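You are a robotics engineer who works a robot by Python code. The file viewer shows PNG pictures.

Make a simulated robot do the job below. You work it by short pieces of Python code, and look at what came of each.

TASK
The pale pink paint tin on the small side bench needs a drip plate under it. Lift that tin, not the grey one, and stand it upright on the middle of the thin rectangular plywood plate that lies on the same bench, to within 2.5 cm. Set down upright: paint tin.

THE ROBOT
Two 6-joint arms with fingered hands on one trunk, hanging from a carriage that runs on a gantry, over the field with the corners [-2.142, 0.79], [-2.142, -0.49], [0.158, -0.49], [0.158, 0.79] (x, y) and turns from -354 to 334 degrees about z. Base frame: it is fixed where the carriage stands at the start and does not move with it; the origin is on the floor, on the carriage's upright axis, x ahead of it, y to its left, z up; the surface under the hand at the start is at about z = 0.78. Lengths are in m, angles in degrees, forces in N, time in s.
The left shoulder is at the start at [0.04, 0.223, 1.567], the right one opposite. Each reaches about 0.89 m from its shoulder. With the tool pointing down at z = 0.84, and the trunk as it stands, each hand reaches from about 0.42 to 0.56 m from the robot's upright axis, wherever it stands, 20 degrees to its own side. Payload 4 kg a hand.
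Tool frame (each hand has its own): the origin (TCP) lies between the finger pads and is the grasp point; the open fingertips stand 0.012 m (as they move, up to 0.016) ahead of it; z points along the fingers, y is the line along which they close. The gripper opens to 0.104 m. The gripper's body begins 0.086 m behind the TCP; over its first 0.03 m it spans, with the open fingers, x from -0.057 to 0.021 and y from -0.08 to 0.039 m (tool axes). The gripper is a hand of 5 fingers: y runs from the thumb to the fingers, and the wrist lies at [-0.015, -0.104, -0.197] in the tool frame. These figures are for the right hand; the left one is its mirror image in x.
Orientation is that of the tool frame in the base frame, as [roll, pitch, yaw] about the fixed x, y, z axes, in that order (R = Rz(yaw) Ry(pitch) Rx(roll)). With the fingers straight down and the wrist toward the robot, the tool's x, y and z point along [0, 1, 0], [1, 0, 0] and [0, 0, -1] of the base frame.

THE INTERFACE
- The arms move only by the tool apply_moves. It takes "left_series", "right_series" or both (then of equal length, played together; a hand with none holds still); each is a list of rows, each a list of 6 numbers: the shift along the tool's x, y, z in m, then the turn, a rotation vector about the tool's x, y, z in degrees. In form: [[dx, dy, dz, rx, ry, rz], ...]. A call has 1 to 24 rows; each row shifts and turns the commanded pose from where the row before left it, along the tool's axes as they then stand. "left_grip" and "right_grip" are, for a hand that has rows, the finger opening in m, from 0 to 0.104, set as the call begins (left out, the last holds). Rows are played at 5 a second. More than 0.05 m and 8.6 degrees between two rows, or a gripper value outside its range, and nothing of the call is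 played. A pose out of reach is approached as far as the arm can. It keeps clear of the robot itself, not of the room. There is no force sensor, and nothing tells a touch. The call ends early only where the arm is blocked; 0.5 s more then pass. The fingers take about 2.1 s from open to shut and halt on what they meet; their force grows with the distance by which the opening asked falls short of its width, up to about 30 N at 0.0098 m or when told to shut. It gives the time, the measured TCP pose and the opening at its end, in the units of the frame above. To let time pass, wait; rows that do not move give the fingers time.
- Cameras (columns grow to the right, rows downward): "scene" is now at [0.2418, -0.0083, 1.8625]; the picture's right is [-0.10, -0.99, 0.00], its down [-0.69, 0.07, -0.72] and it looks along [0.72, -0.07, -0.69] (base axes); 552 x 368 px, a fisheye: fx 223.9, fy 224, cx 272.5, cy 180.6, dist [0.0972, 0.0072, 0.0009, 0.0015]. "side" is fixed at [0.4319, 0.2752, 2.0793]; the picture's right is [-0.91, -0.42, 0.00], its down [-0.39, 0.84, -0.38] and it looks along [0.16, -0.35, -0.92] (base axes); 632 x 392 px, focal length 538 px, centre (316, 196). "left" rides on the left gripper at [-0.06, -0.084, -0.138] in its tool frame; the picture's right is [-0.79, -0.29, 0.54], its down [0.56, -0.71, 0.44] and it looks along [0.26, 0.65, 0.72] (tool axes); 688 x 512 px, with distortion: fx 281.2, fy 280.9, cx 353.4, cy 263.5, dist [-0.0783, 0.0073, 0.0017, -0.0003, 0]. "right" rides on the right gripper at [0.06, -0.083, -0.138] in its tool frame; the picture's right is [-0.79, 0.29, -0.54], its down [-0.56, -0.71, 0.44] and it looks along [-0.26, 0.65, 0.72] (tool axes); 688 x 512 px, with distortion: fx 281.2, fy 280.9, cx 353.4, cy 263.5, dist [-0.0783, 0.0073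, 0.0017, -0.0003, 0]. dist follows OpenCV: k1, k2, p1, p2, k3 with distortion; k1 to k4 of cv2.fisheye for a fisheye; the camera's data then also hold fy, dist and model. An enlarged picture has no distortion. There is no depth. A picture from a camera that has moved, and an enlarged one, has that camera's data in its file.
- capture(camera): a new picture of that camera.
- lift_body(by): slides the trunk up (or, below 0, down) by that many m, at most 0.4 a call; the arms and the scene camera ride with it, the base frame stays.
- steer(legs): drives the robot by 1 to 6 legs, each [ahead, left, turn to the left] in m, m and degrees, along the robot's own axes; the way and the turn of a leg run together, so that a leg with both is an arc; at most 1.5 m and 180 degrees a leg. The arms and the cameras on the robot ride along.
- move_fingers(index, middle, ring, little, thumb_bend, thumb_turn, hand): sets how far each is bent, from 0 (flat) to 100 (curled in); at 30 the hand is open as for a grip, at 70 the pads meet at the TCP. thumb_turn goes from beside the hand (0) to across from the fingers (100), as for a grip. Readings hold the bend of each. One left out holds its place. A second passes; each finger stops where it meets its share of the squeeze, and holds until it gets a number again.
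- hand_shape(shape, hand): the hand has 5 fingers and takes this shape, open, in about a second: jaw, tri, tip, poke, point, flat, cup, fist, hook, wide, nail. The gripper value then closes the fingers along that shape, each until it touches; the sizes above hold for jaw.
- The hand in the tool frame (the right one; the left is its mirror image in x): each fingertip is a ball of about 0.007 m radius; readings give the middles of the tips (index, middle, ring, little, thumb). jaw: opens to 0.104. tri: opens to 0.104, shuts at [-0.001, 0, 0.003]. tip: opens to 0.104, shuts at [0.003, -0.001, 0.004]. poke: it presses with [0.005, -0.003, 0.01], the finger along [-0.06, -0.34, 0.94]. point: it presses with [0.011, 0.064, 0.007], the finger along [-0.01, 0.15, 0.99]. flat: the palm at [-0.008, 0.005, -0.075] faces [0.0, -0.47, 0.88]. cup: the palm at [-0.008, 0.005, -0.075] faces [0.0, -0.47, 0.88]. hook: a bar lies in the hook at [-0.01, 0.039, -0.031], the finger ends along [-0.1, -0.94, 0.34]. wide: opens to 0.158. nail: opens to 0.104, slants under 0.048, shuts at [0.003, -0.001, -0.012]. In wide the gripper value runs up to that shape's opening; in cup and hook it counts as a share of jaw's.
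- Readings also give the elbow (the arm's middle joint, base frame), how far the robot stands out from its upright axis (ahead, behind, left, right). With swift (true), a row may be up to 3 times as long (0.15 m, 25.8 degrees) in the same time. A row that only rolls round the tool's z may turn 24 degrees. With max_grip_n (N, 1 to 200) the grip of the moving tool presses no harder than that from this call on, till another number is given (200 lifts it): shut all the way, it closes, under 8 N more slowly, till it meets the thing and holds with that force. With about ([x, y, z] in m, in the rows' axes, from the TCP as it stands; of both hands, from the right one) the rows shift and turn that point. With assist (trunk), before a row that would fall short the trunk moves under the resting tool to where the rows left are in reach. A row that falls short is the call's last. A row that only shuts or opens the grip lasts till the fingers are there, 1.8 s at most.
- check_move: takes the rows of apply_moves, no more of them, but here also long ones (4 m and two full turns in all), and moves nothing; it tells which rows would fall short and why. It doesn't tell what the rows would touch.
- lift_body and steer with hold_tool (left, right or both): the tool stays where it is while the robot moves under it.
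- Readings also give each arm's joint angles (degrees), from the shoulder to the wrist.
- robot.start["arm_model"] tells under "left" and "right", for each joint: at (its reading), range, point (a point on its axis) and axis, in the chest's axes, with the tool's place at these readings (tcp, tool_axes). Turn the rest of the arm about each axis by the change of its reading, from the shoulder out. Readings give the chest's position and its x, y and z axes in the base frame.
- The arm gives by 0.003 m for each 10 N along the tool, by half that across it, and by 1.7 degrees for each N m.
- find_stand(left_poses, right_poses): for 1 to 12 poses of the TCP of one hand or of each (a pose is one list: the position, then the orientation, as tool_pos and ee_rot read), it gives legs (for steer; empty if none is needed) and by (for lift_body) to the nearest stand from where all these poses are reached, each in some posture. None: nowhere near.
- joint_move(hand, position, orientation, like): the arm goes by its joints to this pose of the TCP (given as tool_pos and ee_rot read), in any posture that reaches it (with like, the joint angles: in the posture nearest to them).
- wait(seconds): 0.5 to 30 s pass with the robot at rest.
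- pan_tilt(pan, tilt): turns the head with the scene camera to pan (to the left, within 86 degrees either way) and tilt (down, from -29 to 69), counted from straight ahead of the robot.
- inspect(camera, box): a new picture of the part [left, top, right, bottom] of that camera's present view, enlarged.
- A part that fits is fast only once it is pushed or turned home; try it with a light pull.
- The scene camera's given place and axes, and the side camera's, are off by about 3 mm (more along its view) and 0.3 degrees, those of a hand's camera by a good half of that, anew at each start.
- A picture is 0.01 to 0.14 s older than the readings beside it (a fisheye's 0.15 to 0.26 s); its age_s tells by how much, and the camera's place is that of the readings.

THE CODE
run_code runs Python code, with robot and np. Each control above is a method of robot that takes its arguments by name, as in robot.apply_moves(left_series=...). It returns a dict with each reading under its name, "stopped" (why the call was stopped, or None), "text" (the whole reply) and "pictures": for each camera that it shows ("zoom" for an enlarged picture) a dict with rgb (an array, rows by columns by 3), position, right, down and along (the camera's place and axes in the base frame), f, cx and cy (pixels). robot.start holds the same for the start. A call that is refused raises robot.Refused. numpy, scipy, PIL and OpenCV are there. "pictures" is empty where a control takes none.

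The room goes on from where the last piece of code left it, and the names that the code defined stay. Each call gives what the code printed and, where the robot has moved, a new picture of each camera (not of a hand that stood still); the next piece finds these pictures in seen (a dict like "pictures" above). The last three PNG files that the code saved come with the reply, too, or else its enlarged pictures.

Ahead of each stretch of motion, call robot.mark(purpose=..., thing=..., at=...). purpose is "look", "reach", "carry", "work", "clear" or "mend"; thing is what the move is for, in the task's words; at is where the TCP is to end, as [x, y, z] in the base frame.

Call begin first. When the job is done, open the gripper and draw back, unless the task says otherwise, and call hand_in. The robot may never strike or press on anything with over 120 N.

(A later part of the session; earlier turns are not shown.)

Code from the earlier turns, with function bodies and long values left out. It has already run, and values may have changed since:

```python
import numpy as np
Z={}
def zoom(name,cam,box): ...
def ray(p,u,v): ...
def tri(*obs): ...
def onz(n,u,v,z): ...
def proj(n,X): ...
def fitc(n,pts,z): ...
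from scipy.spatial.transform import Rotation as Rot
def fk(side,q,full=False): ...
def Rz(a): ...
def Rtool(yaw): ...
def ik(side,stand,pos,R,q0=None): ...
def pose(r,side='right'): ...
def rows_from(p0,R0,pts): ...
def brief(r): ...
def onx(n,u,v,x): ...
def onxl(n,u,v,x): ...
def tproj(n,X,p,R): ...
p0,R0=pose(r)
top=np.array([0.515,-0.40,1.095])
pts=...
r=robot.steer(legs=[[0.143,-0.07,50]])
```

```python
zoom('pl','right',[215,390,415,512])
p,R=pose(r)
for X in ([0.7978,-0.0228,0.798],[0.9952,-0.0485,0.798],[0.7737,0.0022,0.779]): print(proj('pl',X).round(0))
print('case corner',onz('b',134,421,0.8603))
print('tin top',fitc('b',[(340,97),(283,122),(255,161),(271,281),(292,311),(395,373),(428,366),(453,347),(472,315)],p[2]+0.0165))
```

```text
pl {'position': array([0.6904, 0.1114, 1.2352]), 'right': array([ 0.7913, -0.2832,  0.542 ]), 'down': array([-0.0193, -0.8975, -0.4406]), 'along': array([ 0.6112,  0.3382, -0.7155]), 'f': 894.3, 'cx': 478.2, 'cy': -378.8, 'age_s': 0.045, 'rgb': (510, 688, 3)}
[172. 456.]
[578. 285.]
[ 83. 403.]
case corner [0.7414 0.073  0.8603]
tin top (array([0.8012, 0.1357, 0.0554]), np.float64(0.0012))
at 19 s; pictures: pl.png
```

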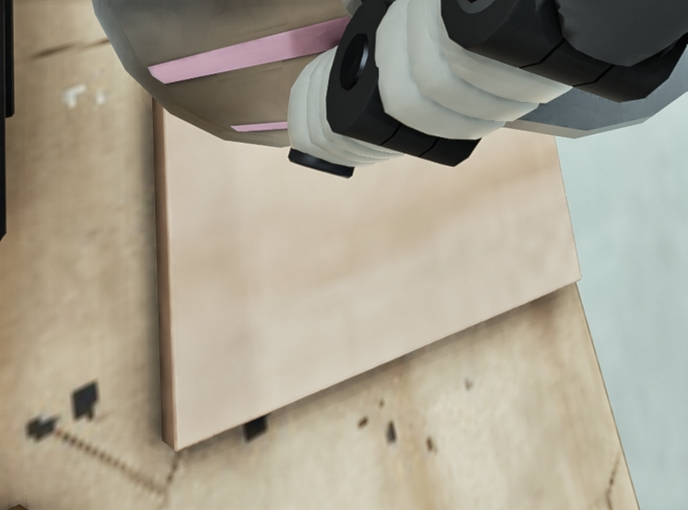

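```python
c1,c2=onz('pl',176,450,0.798),onz('pl',581,278,0.798);print(c1,c2)
sh=((c1[:2]-[0.7978,-0.0228])+(c2[:2]-[0.9952,-0.0485]))/2
plate=np.array([0.9054,0.0333])+sh*0.6;print(sh,plate)
off=np.array([-0.009,0.0065,0])
Rp=Rtool(120)
P=np.r_[plate,0]-Rp@off;P[2]=0.9015
over=P+[0,0,0.10]
p0,R0=pose(r)
from scipy.spatial.transform import Slerp
sl=Slerp([0,1],Rot.from_matrix([R0,Rp]))
pts=[]
for t in np.linspace(0,1,9)[1:]:
    s=t*t*(3-2*t); sz=s**1.8
    pts.append((p0+(over-p0)*np.array([s,s,sz]),sl(s).as_matrix()))
rows=rows_from(p0,R0,pts)
c=robot.check_move(right_series=rows);print(c['text'])
if 'every row is in reach' in c['text']:
    robot.mark(purpose='carry',thing='pale pink paint tin',at=P.tolist())
    r=robot.apply_moves(right_series=rows); brief(r)
    if r['stopped'] is None:
        r=robot.lift_body(by=-0.07); brief(r)
    zoom('b','right',[170,170,500,500])
    zoom('a','side',[120,170,250,300])
```

```text
[ 0.7994 -0.0217  0.798 ] [ 0.9983 -0.0468  0.798 ]
[0.00235 0.0014 ] [0.90681 0.03414]
every row is in reach
right fingertips at the last pose, as now bent (base frame): [[0.944, 0.079, 1.003], [0.957, 0.063, 1.002], [0.964, 0.042, 1.003], [0.971, 0.019, 1.021], [0.849, 0.012, 0.999]]
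stopped None
clock 21.3
right_tool_pos [0.8948, 0.0381, 1.0014]
right_ee_rot [179.9, 0.1, 120.0]
right_gripper_width 0.1055
right_bend [30.0, 27.0, 28.0, 29.0, 35.0, 98.0]
right_fingertips [[0.0111, 0.0615, -0.0015], [-0.0105, 0.0658, -0.0002], [-0.0305, 0.0615, -0.0015], [-0.055, 0.0561, -0.0189], [-0.0004, -0.0531, 0.0024]]
right_joint angles [10.2, 28.8, 0.0, 66.0, 20.8, -42.7, 13.0]
left_tool_pos [0.4302, 0.5551, 0.98]
robot x, y, heading [0.1498, 0.0025, 50.3]
chest position [0.1533, -0.0014, 1.5681]
stopped None
clock 22.8
right_tool_pos [0.8967, 0.0385, 0.9329]
right_ee_rot [179.9, 0.2, 120.0]
right_gripper_width 0.1055
right_bend [30.0, 27.0, 28.0, 29.0, 35.0, 98.0]
right_fingertips [[0.0111, 0.0615, -0.0015], [-0.0105, 0.0658, -0.0002], [-0.0305, 0.0615, -0.0015], [-0.055, 0.0561, -0.0189], [-0.0004, -0.0531, 0.0024]]
right_joint angles [10.4, 28.7, 0.0, 65.6, 20.7, -42.5, 12.8]
left_tool_pos [0.4299, 0.5572, 0.91]
robot x, y, heading [0.1499, 0.0025, 50.3]
chest position [0.1547, -0.003, 1.4977]
b {'position': array([0.7944, 0.0499, 1.0715]), 'right': array([ 0.6425, -0.5375,  0.5462]), 'down': array([-0.3324, -0.8377, -0.4332]), 'along': array([ 0.6904,  0.0968, -0.7169]), 'f': 400.9, 'cx': 374.0, 'cy': 139.9, 'age_s': 0.038, 'rgb': (510, 688, 3)}
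a {'position': array([0.4319, 0.2752, 2.0793]), 'right': array([-0.908 , -0.4189,  0.    ]), 'down': array([-0.3871,  0.8391, -0.3822]), 'along': array([ 0.1601, -0.3471, -0.9241]), 'f': 1623.8, 'cx': 711.0, 'cy': 78.4, 'age_s': 0.113, 'rgb': (392, 632, 3)}
at 23 s; pictures: scene, right, left, side, b.png, a.png
```

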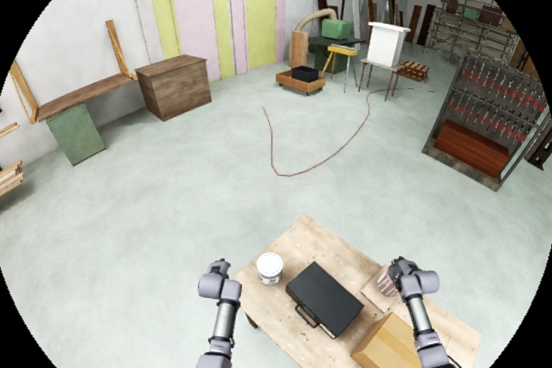

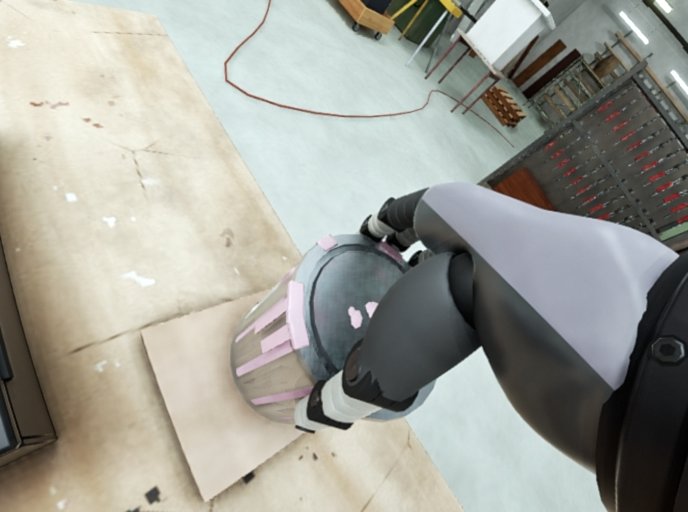

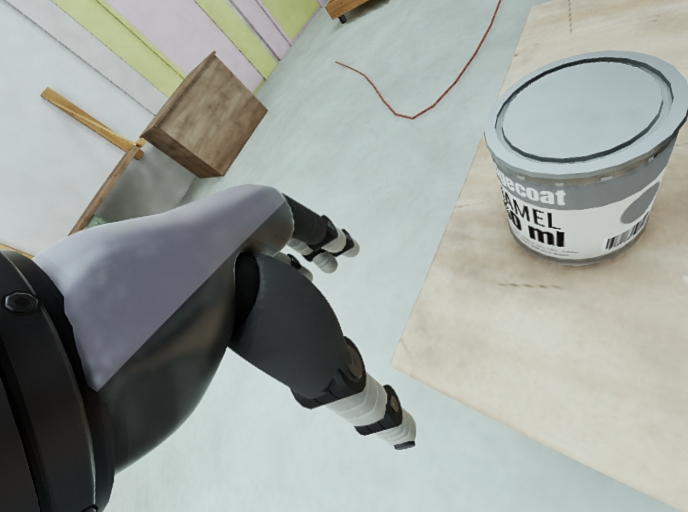

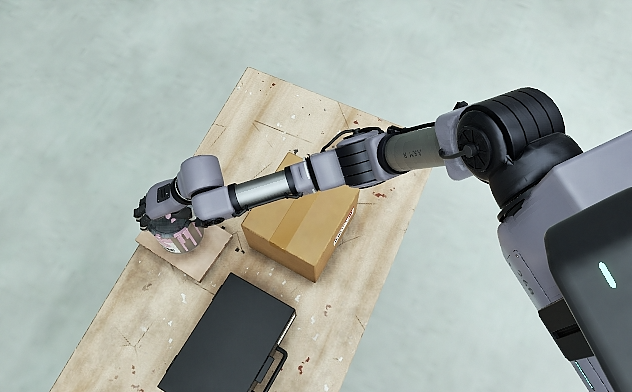

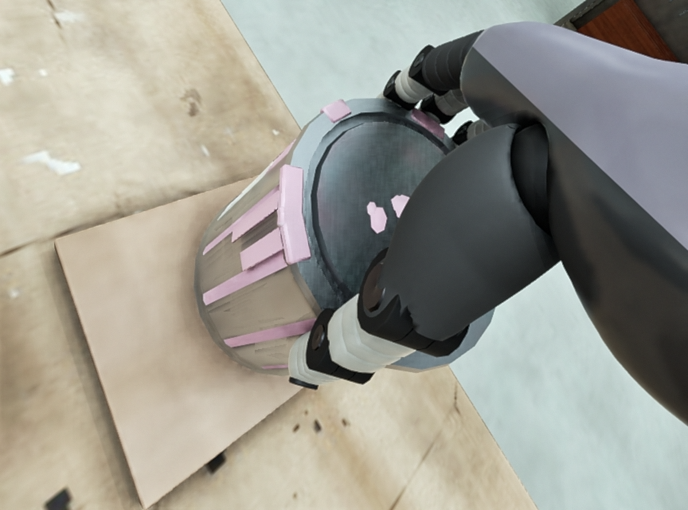

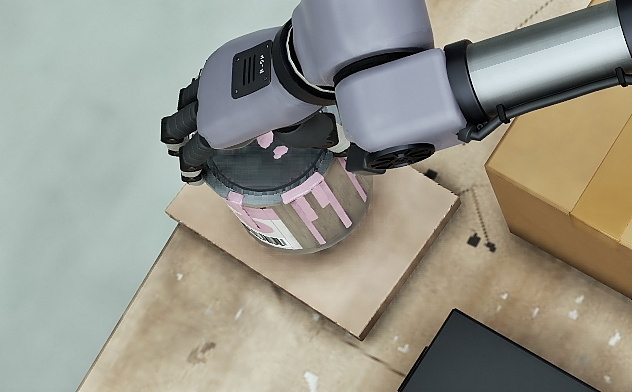

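```python
p,R=pose(r)
print('corners',onz('b',55,239,0.798),onz('b',144,507,0.798), 'expected', [0.8163,0.1148],[0.7978,-0.0228])
print('edge len by z',[(z,np.linalg.norm(onz('b',55,239,z)-onz('b',144,507,z)).round(4)) for z in (0.79,0.798,0.806)])
print('tri',tri(('b',55,239),('a',358,337)),tri(('b',144,507),('a',459,197)))
print('tin top',fitc('b',[(366,98),(308,122),(280,161),(296,281),(315,310),(417,371),(450,364),(475,346),(493,315)],p[2]+0.0165))
print('tin bottom hand',fitc('b',[(195,270),(199,305),(214,340),(236,362),(265,374),(203,232)],p[2]-0.104))
print('tin bottom side',fitc('a',[(372,185),(368,207),(352,232),(325,250),(297,254),(268,246)],p[2]-0.104))
print(onz('a',265,140,p[2]+0.0165))
```

```text
corners [0.8155 0.1189 0.798 ] [ 0.7977 -0.0195  0.798 ] expected [0.8163, 0.1148] [0.7978, -0.0228]
edge len by z [(0.79, np.float64(0.1436)), (0.798, np.float64(0.1395)), (0.806, np.float64(0.1354))]
tri (array([0.8148, 0.117 , 0.8052]), [0.0002, 0.0002]) (array([ 0.7978, -0.0199,  0.8015]), [0.0013, 0.0013])
tin top (array([0.9047, 0.0331, 0.0547]), np.float64(0.0012))
tin bottom hand (array([0.9114, 0.0337, 0.0605]), np.float64(0.0004))
tin bottom side (array([0.9051, 0.0325, 0.0532]), np.float64(0.0003))
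[0.9072 0.0342 0.9494]
at 23 s; pictures: none, as the robot has not moved
```

```python
Z['pre']=Z['b']
p0,R0=pose(r)
P=np.array([p0[0]+0.0005,p0[1]+0.002,0.8995])
pts=[(p0+(P-p0)*np.array([a,a,b]),Rp) for a,b in ((0.4,0.22),(0.8,0.5),(1,0.72),(1,0.85),(1,0.94),(1,1))]
robot.mark(purpose='carry',thing='pale pink paint tin',at=P.tolist())
r=robot.apply_moves(right_series=rows_from(p0,R0,pts)); brief(r)
zoom('b','right',[170,170,500,500])
zoom('a','side',[130,185,240,295])
```

```text
stopped None
clock 24.5
right_tool_pos [0.8984, 0.041, 0.9022]
right_ee_rot [179.6, 0.4, 120.0]
right_gripper_width 0.1063
right_bend [31.0, 27.0, 28.0, 29.0, 35.0, 98.0]
right_fingertips [[0.011, 0.0616, -0.0005], [-0.0102, 0.0646, -0.0003], [-0.0305, 0.0615, -0.0015], [-0.055, 0.0561, -0.0189], [-0.0004, -0.0531, 0.0024]]
right_joint angles [13.5, 26.3, 0.0, 57.0, 20.1, -36.7, 9.6]
left_tool_pos [0.4297, 0.5572, 0.9095]
robot x, y, heading [0.1498, 0.0025, 50.3]
chest position [0.1547, -0.0031, 1.4977]
b {'position': array([0.7941, 0.0524, 1.0408]), 'right': array([ 0.6395, -0.5373,  0.5498]), 'down': array([-0.3279, -0.8375, -0.4371]), 'along': array([ 0.6953,  0.0993, -0.7118]), 'f': 400.9, 'cx': 374.0, 'cy': 139.9, 'age_s': 0.036, 'rgb': (510, 688, 3)}
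a {'position': array([0.4319, 0.2752, 2.0793]), 'right': array([-0.908 , -0.4189,  0.    ]), 'down': array([-0.3871,  0.8391, -0.3822]), 'along': array([ 0.1601, -0.3471, -0.9241]), 'f': 1919.0, 'cx': 782.8, 'cy': 39.2, 'age_s': 0.078, 'rgb': (392, 632, 3)}
at 24 s; pictures: scene, right, side, b.png, a.png
```

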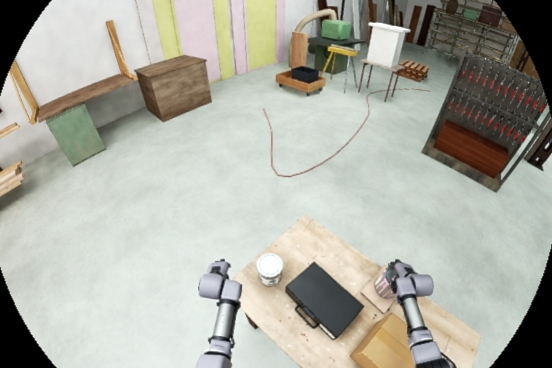

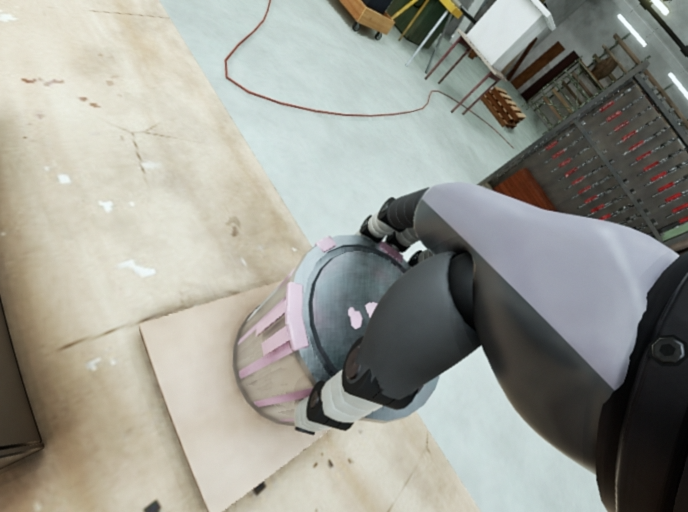

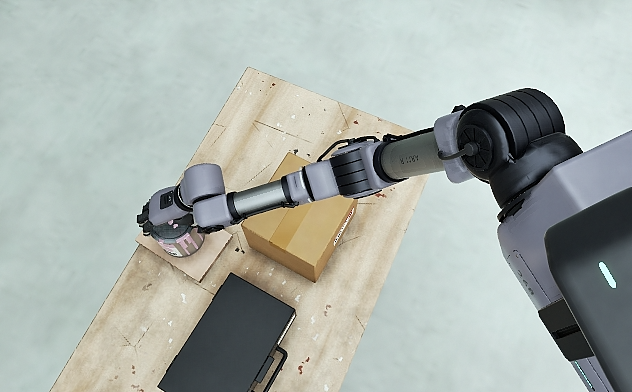

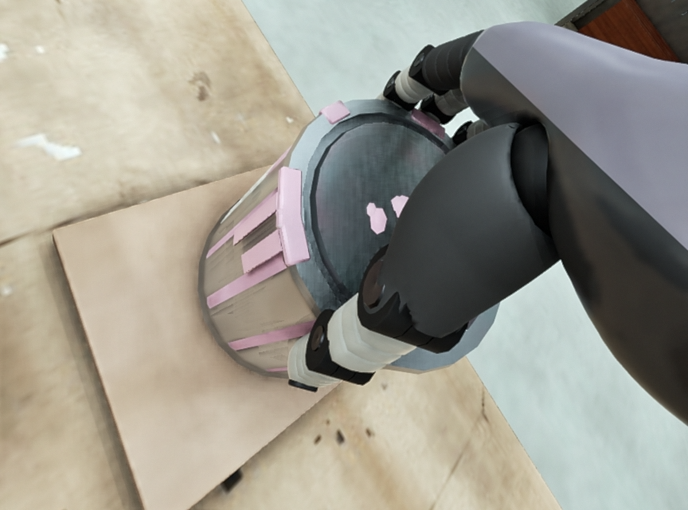

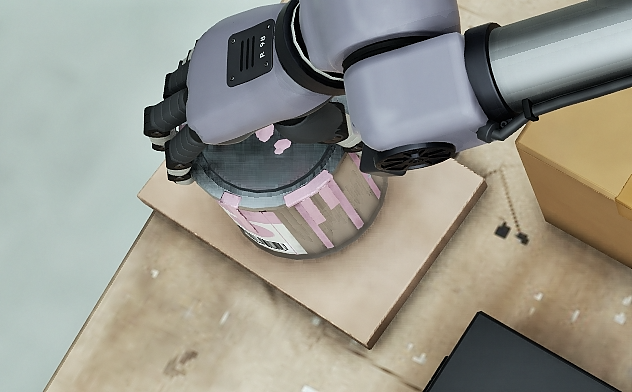

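```python
END=P+[-0.11,-0.07,0.17]
robot.mark(purpose='clear',thing='pale pink paint tin',at=END.tolist())
r=robot.apply_moves(right_series=[[0,0,0,0,0,0]],right_grip=0.155); brief(r)
if r['right_gripper_width']>0.14:
    way=[(0,0,0.012),(0,0,0.038),(-0.006,-0.004,0.072),(-0.025,-0.016,0.108),(-0.055,-0.035,0.138),(-0.085,-0.054,0.158),(-0.104,-0.066,0.167),(-0.11,-0.07,0.17)]
    r=robot.apply_moves(right_series=rows_from(P,Rp,[(P+w,Rp) for w in way])); brief(r)
zoom('fs','side',[125,180,245,300])
zoom('fr','right',[60,120,400,440])
zoom('fc','scene',[345,245,425,325])
```

```text
stopped None
clock 27.1
right_tool_pos [0.8963, 0.0399, 0.9005]
right_ee_rot [-179.8, -0.3, 120.0]
right_gripper_width 0.1537
right_bend [12.0, 15.0, 12.0, 0.0, 0.0, 96.0]
right_fingertips [[0.0136, 0.0835, -0.0163], [-0.0099, 0.0851, -0.0147], [-0.034, 0.0841, -0.0177], [-0.0605, 0.0768, -0.0383], [0.0, -0.0849, -0.014]]
right_joint angles [13.6, 26.4, 0.0, 56.4, 21.8, -36.9, 8.7]
left_tool_pos [0.4298, 0.557, 0.9096]
robot x, y, heading [0.1498, 0.0025, 50.3]
chest position [0.1548, -0.0032, 1.4976]
stopped None
clock 29.1
right_tool_pos [0.7868, -0.0293, 1.0687]
right_ee_rot [-179.9, -0.2, 119.9]
right_gripper_width 0.1538
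right_bend [13.0, 15.0, 12.0, 0.0, 0.0, 96.0]
right_fingertips [[0.0143, 0.0828, -0.0156], [-0.0099, 0.0851, -0.0147], [-0.034, 0.0841, -0.0177], [-0.0605, 0.0768, -0.0383], [0.0, -0.0849, -0.014]]
right_joint angles [-37.7, 68.6, 0.0, 115.3, 15.8, -44.1, 70.3]
left_tool_pos [0.4296, 0.5573, 0.9097]
robot x, y, heading [0.1498, 0.0025, 50.3]
chest position [0.1535, -0.0024, 1.4969]
fs {'position': array([0.4319, 0.2752, 2.0793]), 'right': array([-0.908 , -0.4189,  0.    ]), 'down': array([-0.3871,  0.8391, -0.3822]), 'along': array([ 0.1601, -0.3471, -0.9241]), 'f': 1759.1, 'cx': 743.9, 'cy': 52.3, 'age_s': 0.073, 'rgb': (392, 632, 3)}
fr {'position': array([ 0.6844, -0.0183,  1.2078]), 'right': array([ 0.6435, -0.5426,  0.5399]), 'down': array([-0.3337, -0.8336, -0.4402]), 'along': array([ 0.6889,  0.1031, -0.7175]), 'f': 394.9, 'cx': 543.9, 'cy': 229.1, 'age_s': 0.03, 'rgb': (510, 688, 3)}
fc {'position': array([0.3142, 0.1791, 1.7923]), 'right': array([ 7.018e-01, -7.124e-01, -1.000e-04]), 'down': array([-0.4935, -0.4861, -0.7213]), 'along': array([ 0.5138,  0.5062, -0.6926]), 'f': 1058.1, 'cx': -358.5, 'cy': -314.1, 'age_s': 0.221, 'rgb': (552, 552, 3)}
at 29 s; pictures: scene, right, side, fs.png, fr.png, fc.png
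```

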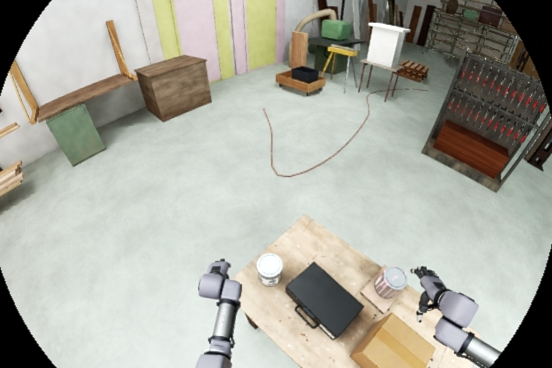

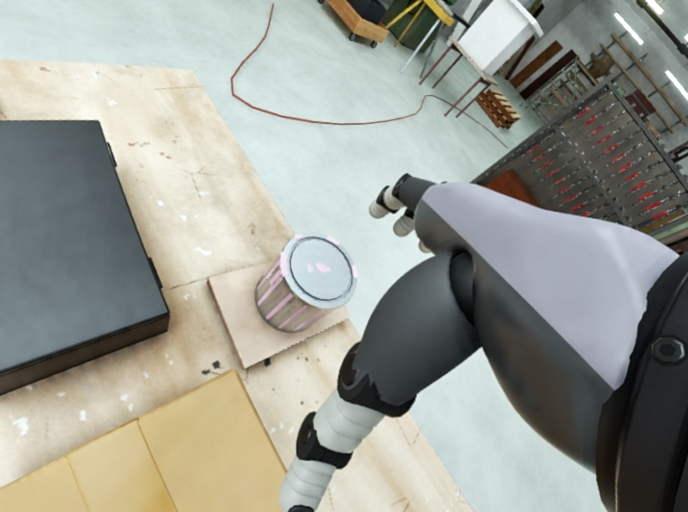

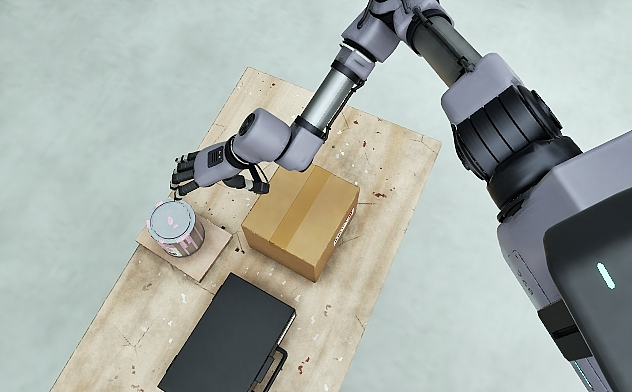

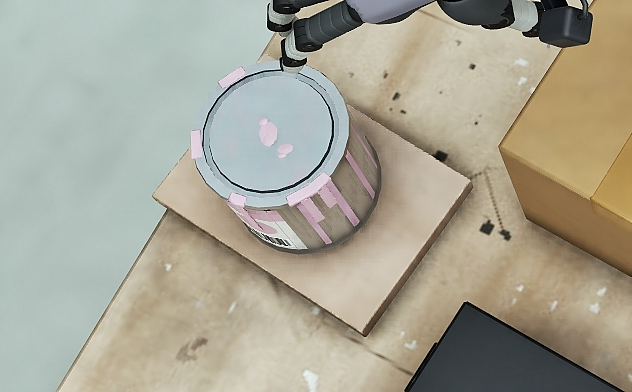

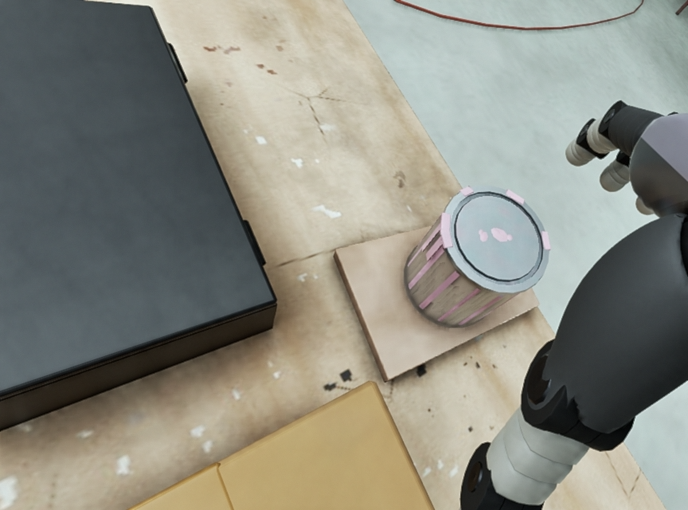

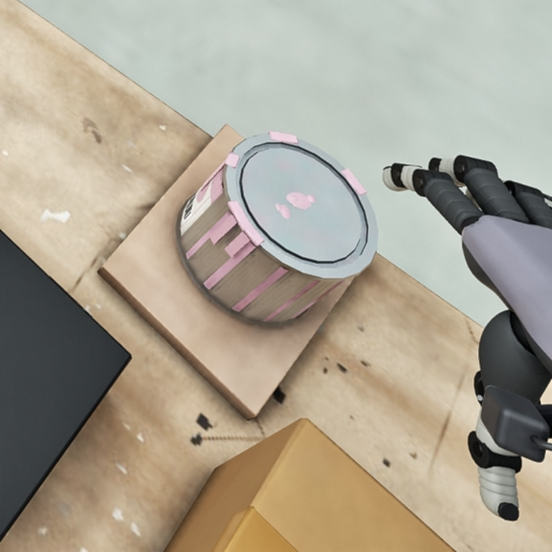

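```python
print('plate mid side',(onz('fs',153,197,0.798)+onz('fs',471,181,0.798))/2)
print('tin top side',fitc('fs',[(262,62),(322,76),(343,100),(349,130),(339,166),(272,208),(215,190),(197,163),(198,116)],0.9185))
print('tin bottom side',fitc('fs',[(381,175),(374,208),(352,235),(322,251),(290,254),(262,243)],0.798))
print('plate mid hand',(onz('fr',335,250,0.798)+onz('fr',539,305,0.798))/2)
print('tin top hand',fitc('fr',[(487,186),(535,211),(549,257),(535,284),(510,293),(478,284),(455,263)],0.9185))
print('grey now',onz('fs',0,0,0.78)[:0], onz(zoom('g','scene',[245,245,295,295]),276,245,0.9))
```

```text
plate mid side [0.90585 0.03455 0.798  ]
tin top side (array([0.9079, 0.0338, 0.0544]), np.float64(0.001))
tin bottom side (array([0.9118, 0.032 , 0.0562]), np.float64(0.0004))
plate mid hand [0.9067 0.038  0.798 ]
tin top hand (array([0.9099, 0.0362, 0.0552]), np.float64(0.0011))
g {'position': array([0.3142, 0.1791, 1.7923]), 'right': array([ 7.018e-01, -7.124e-01, -1.000e-04]), 'down': array([-0.4935, -0.4861, -0.7213]), 'along': array([ 0.5138,  0.5062, -0.6926]), 'f': 2059.2, 'cx': 300.8, 'cy': -588.8, 'age_s': 0.221, 'rgb': (552, 552, 3)}
grey now [] [0.5911 0.4672 0.9   ]
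at 29 s; pictures: g.png
```

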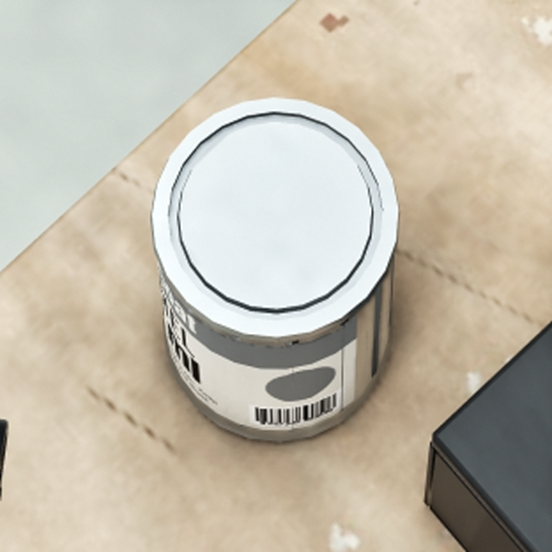

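Request:
hand_in()

```text
Handed in.
```

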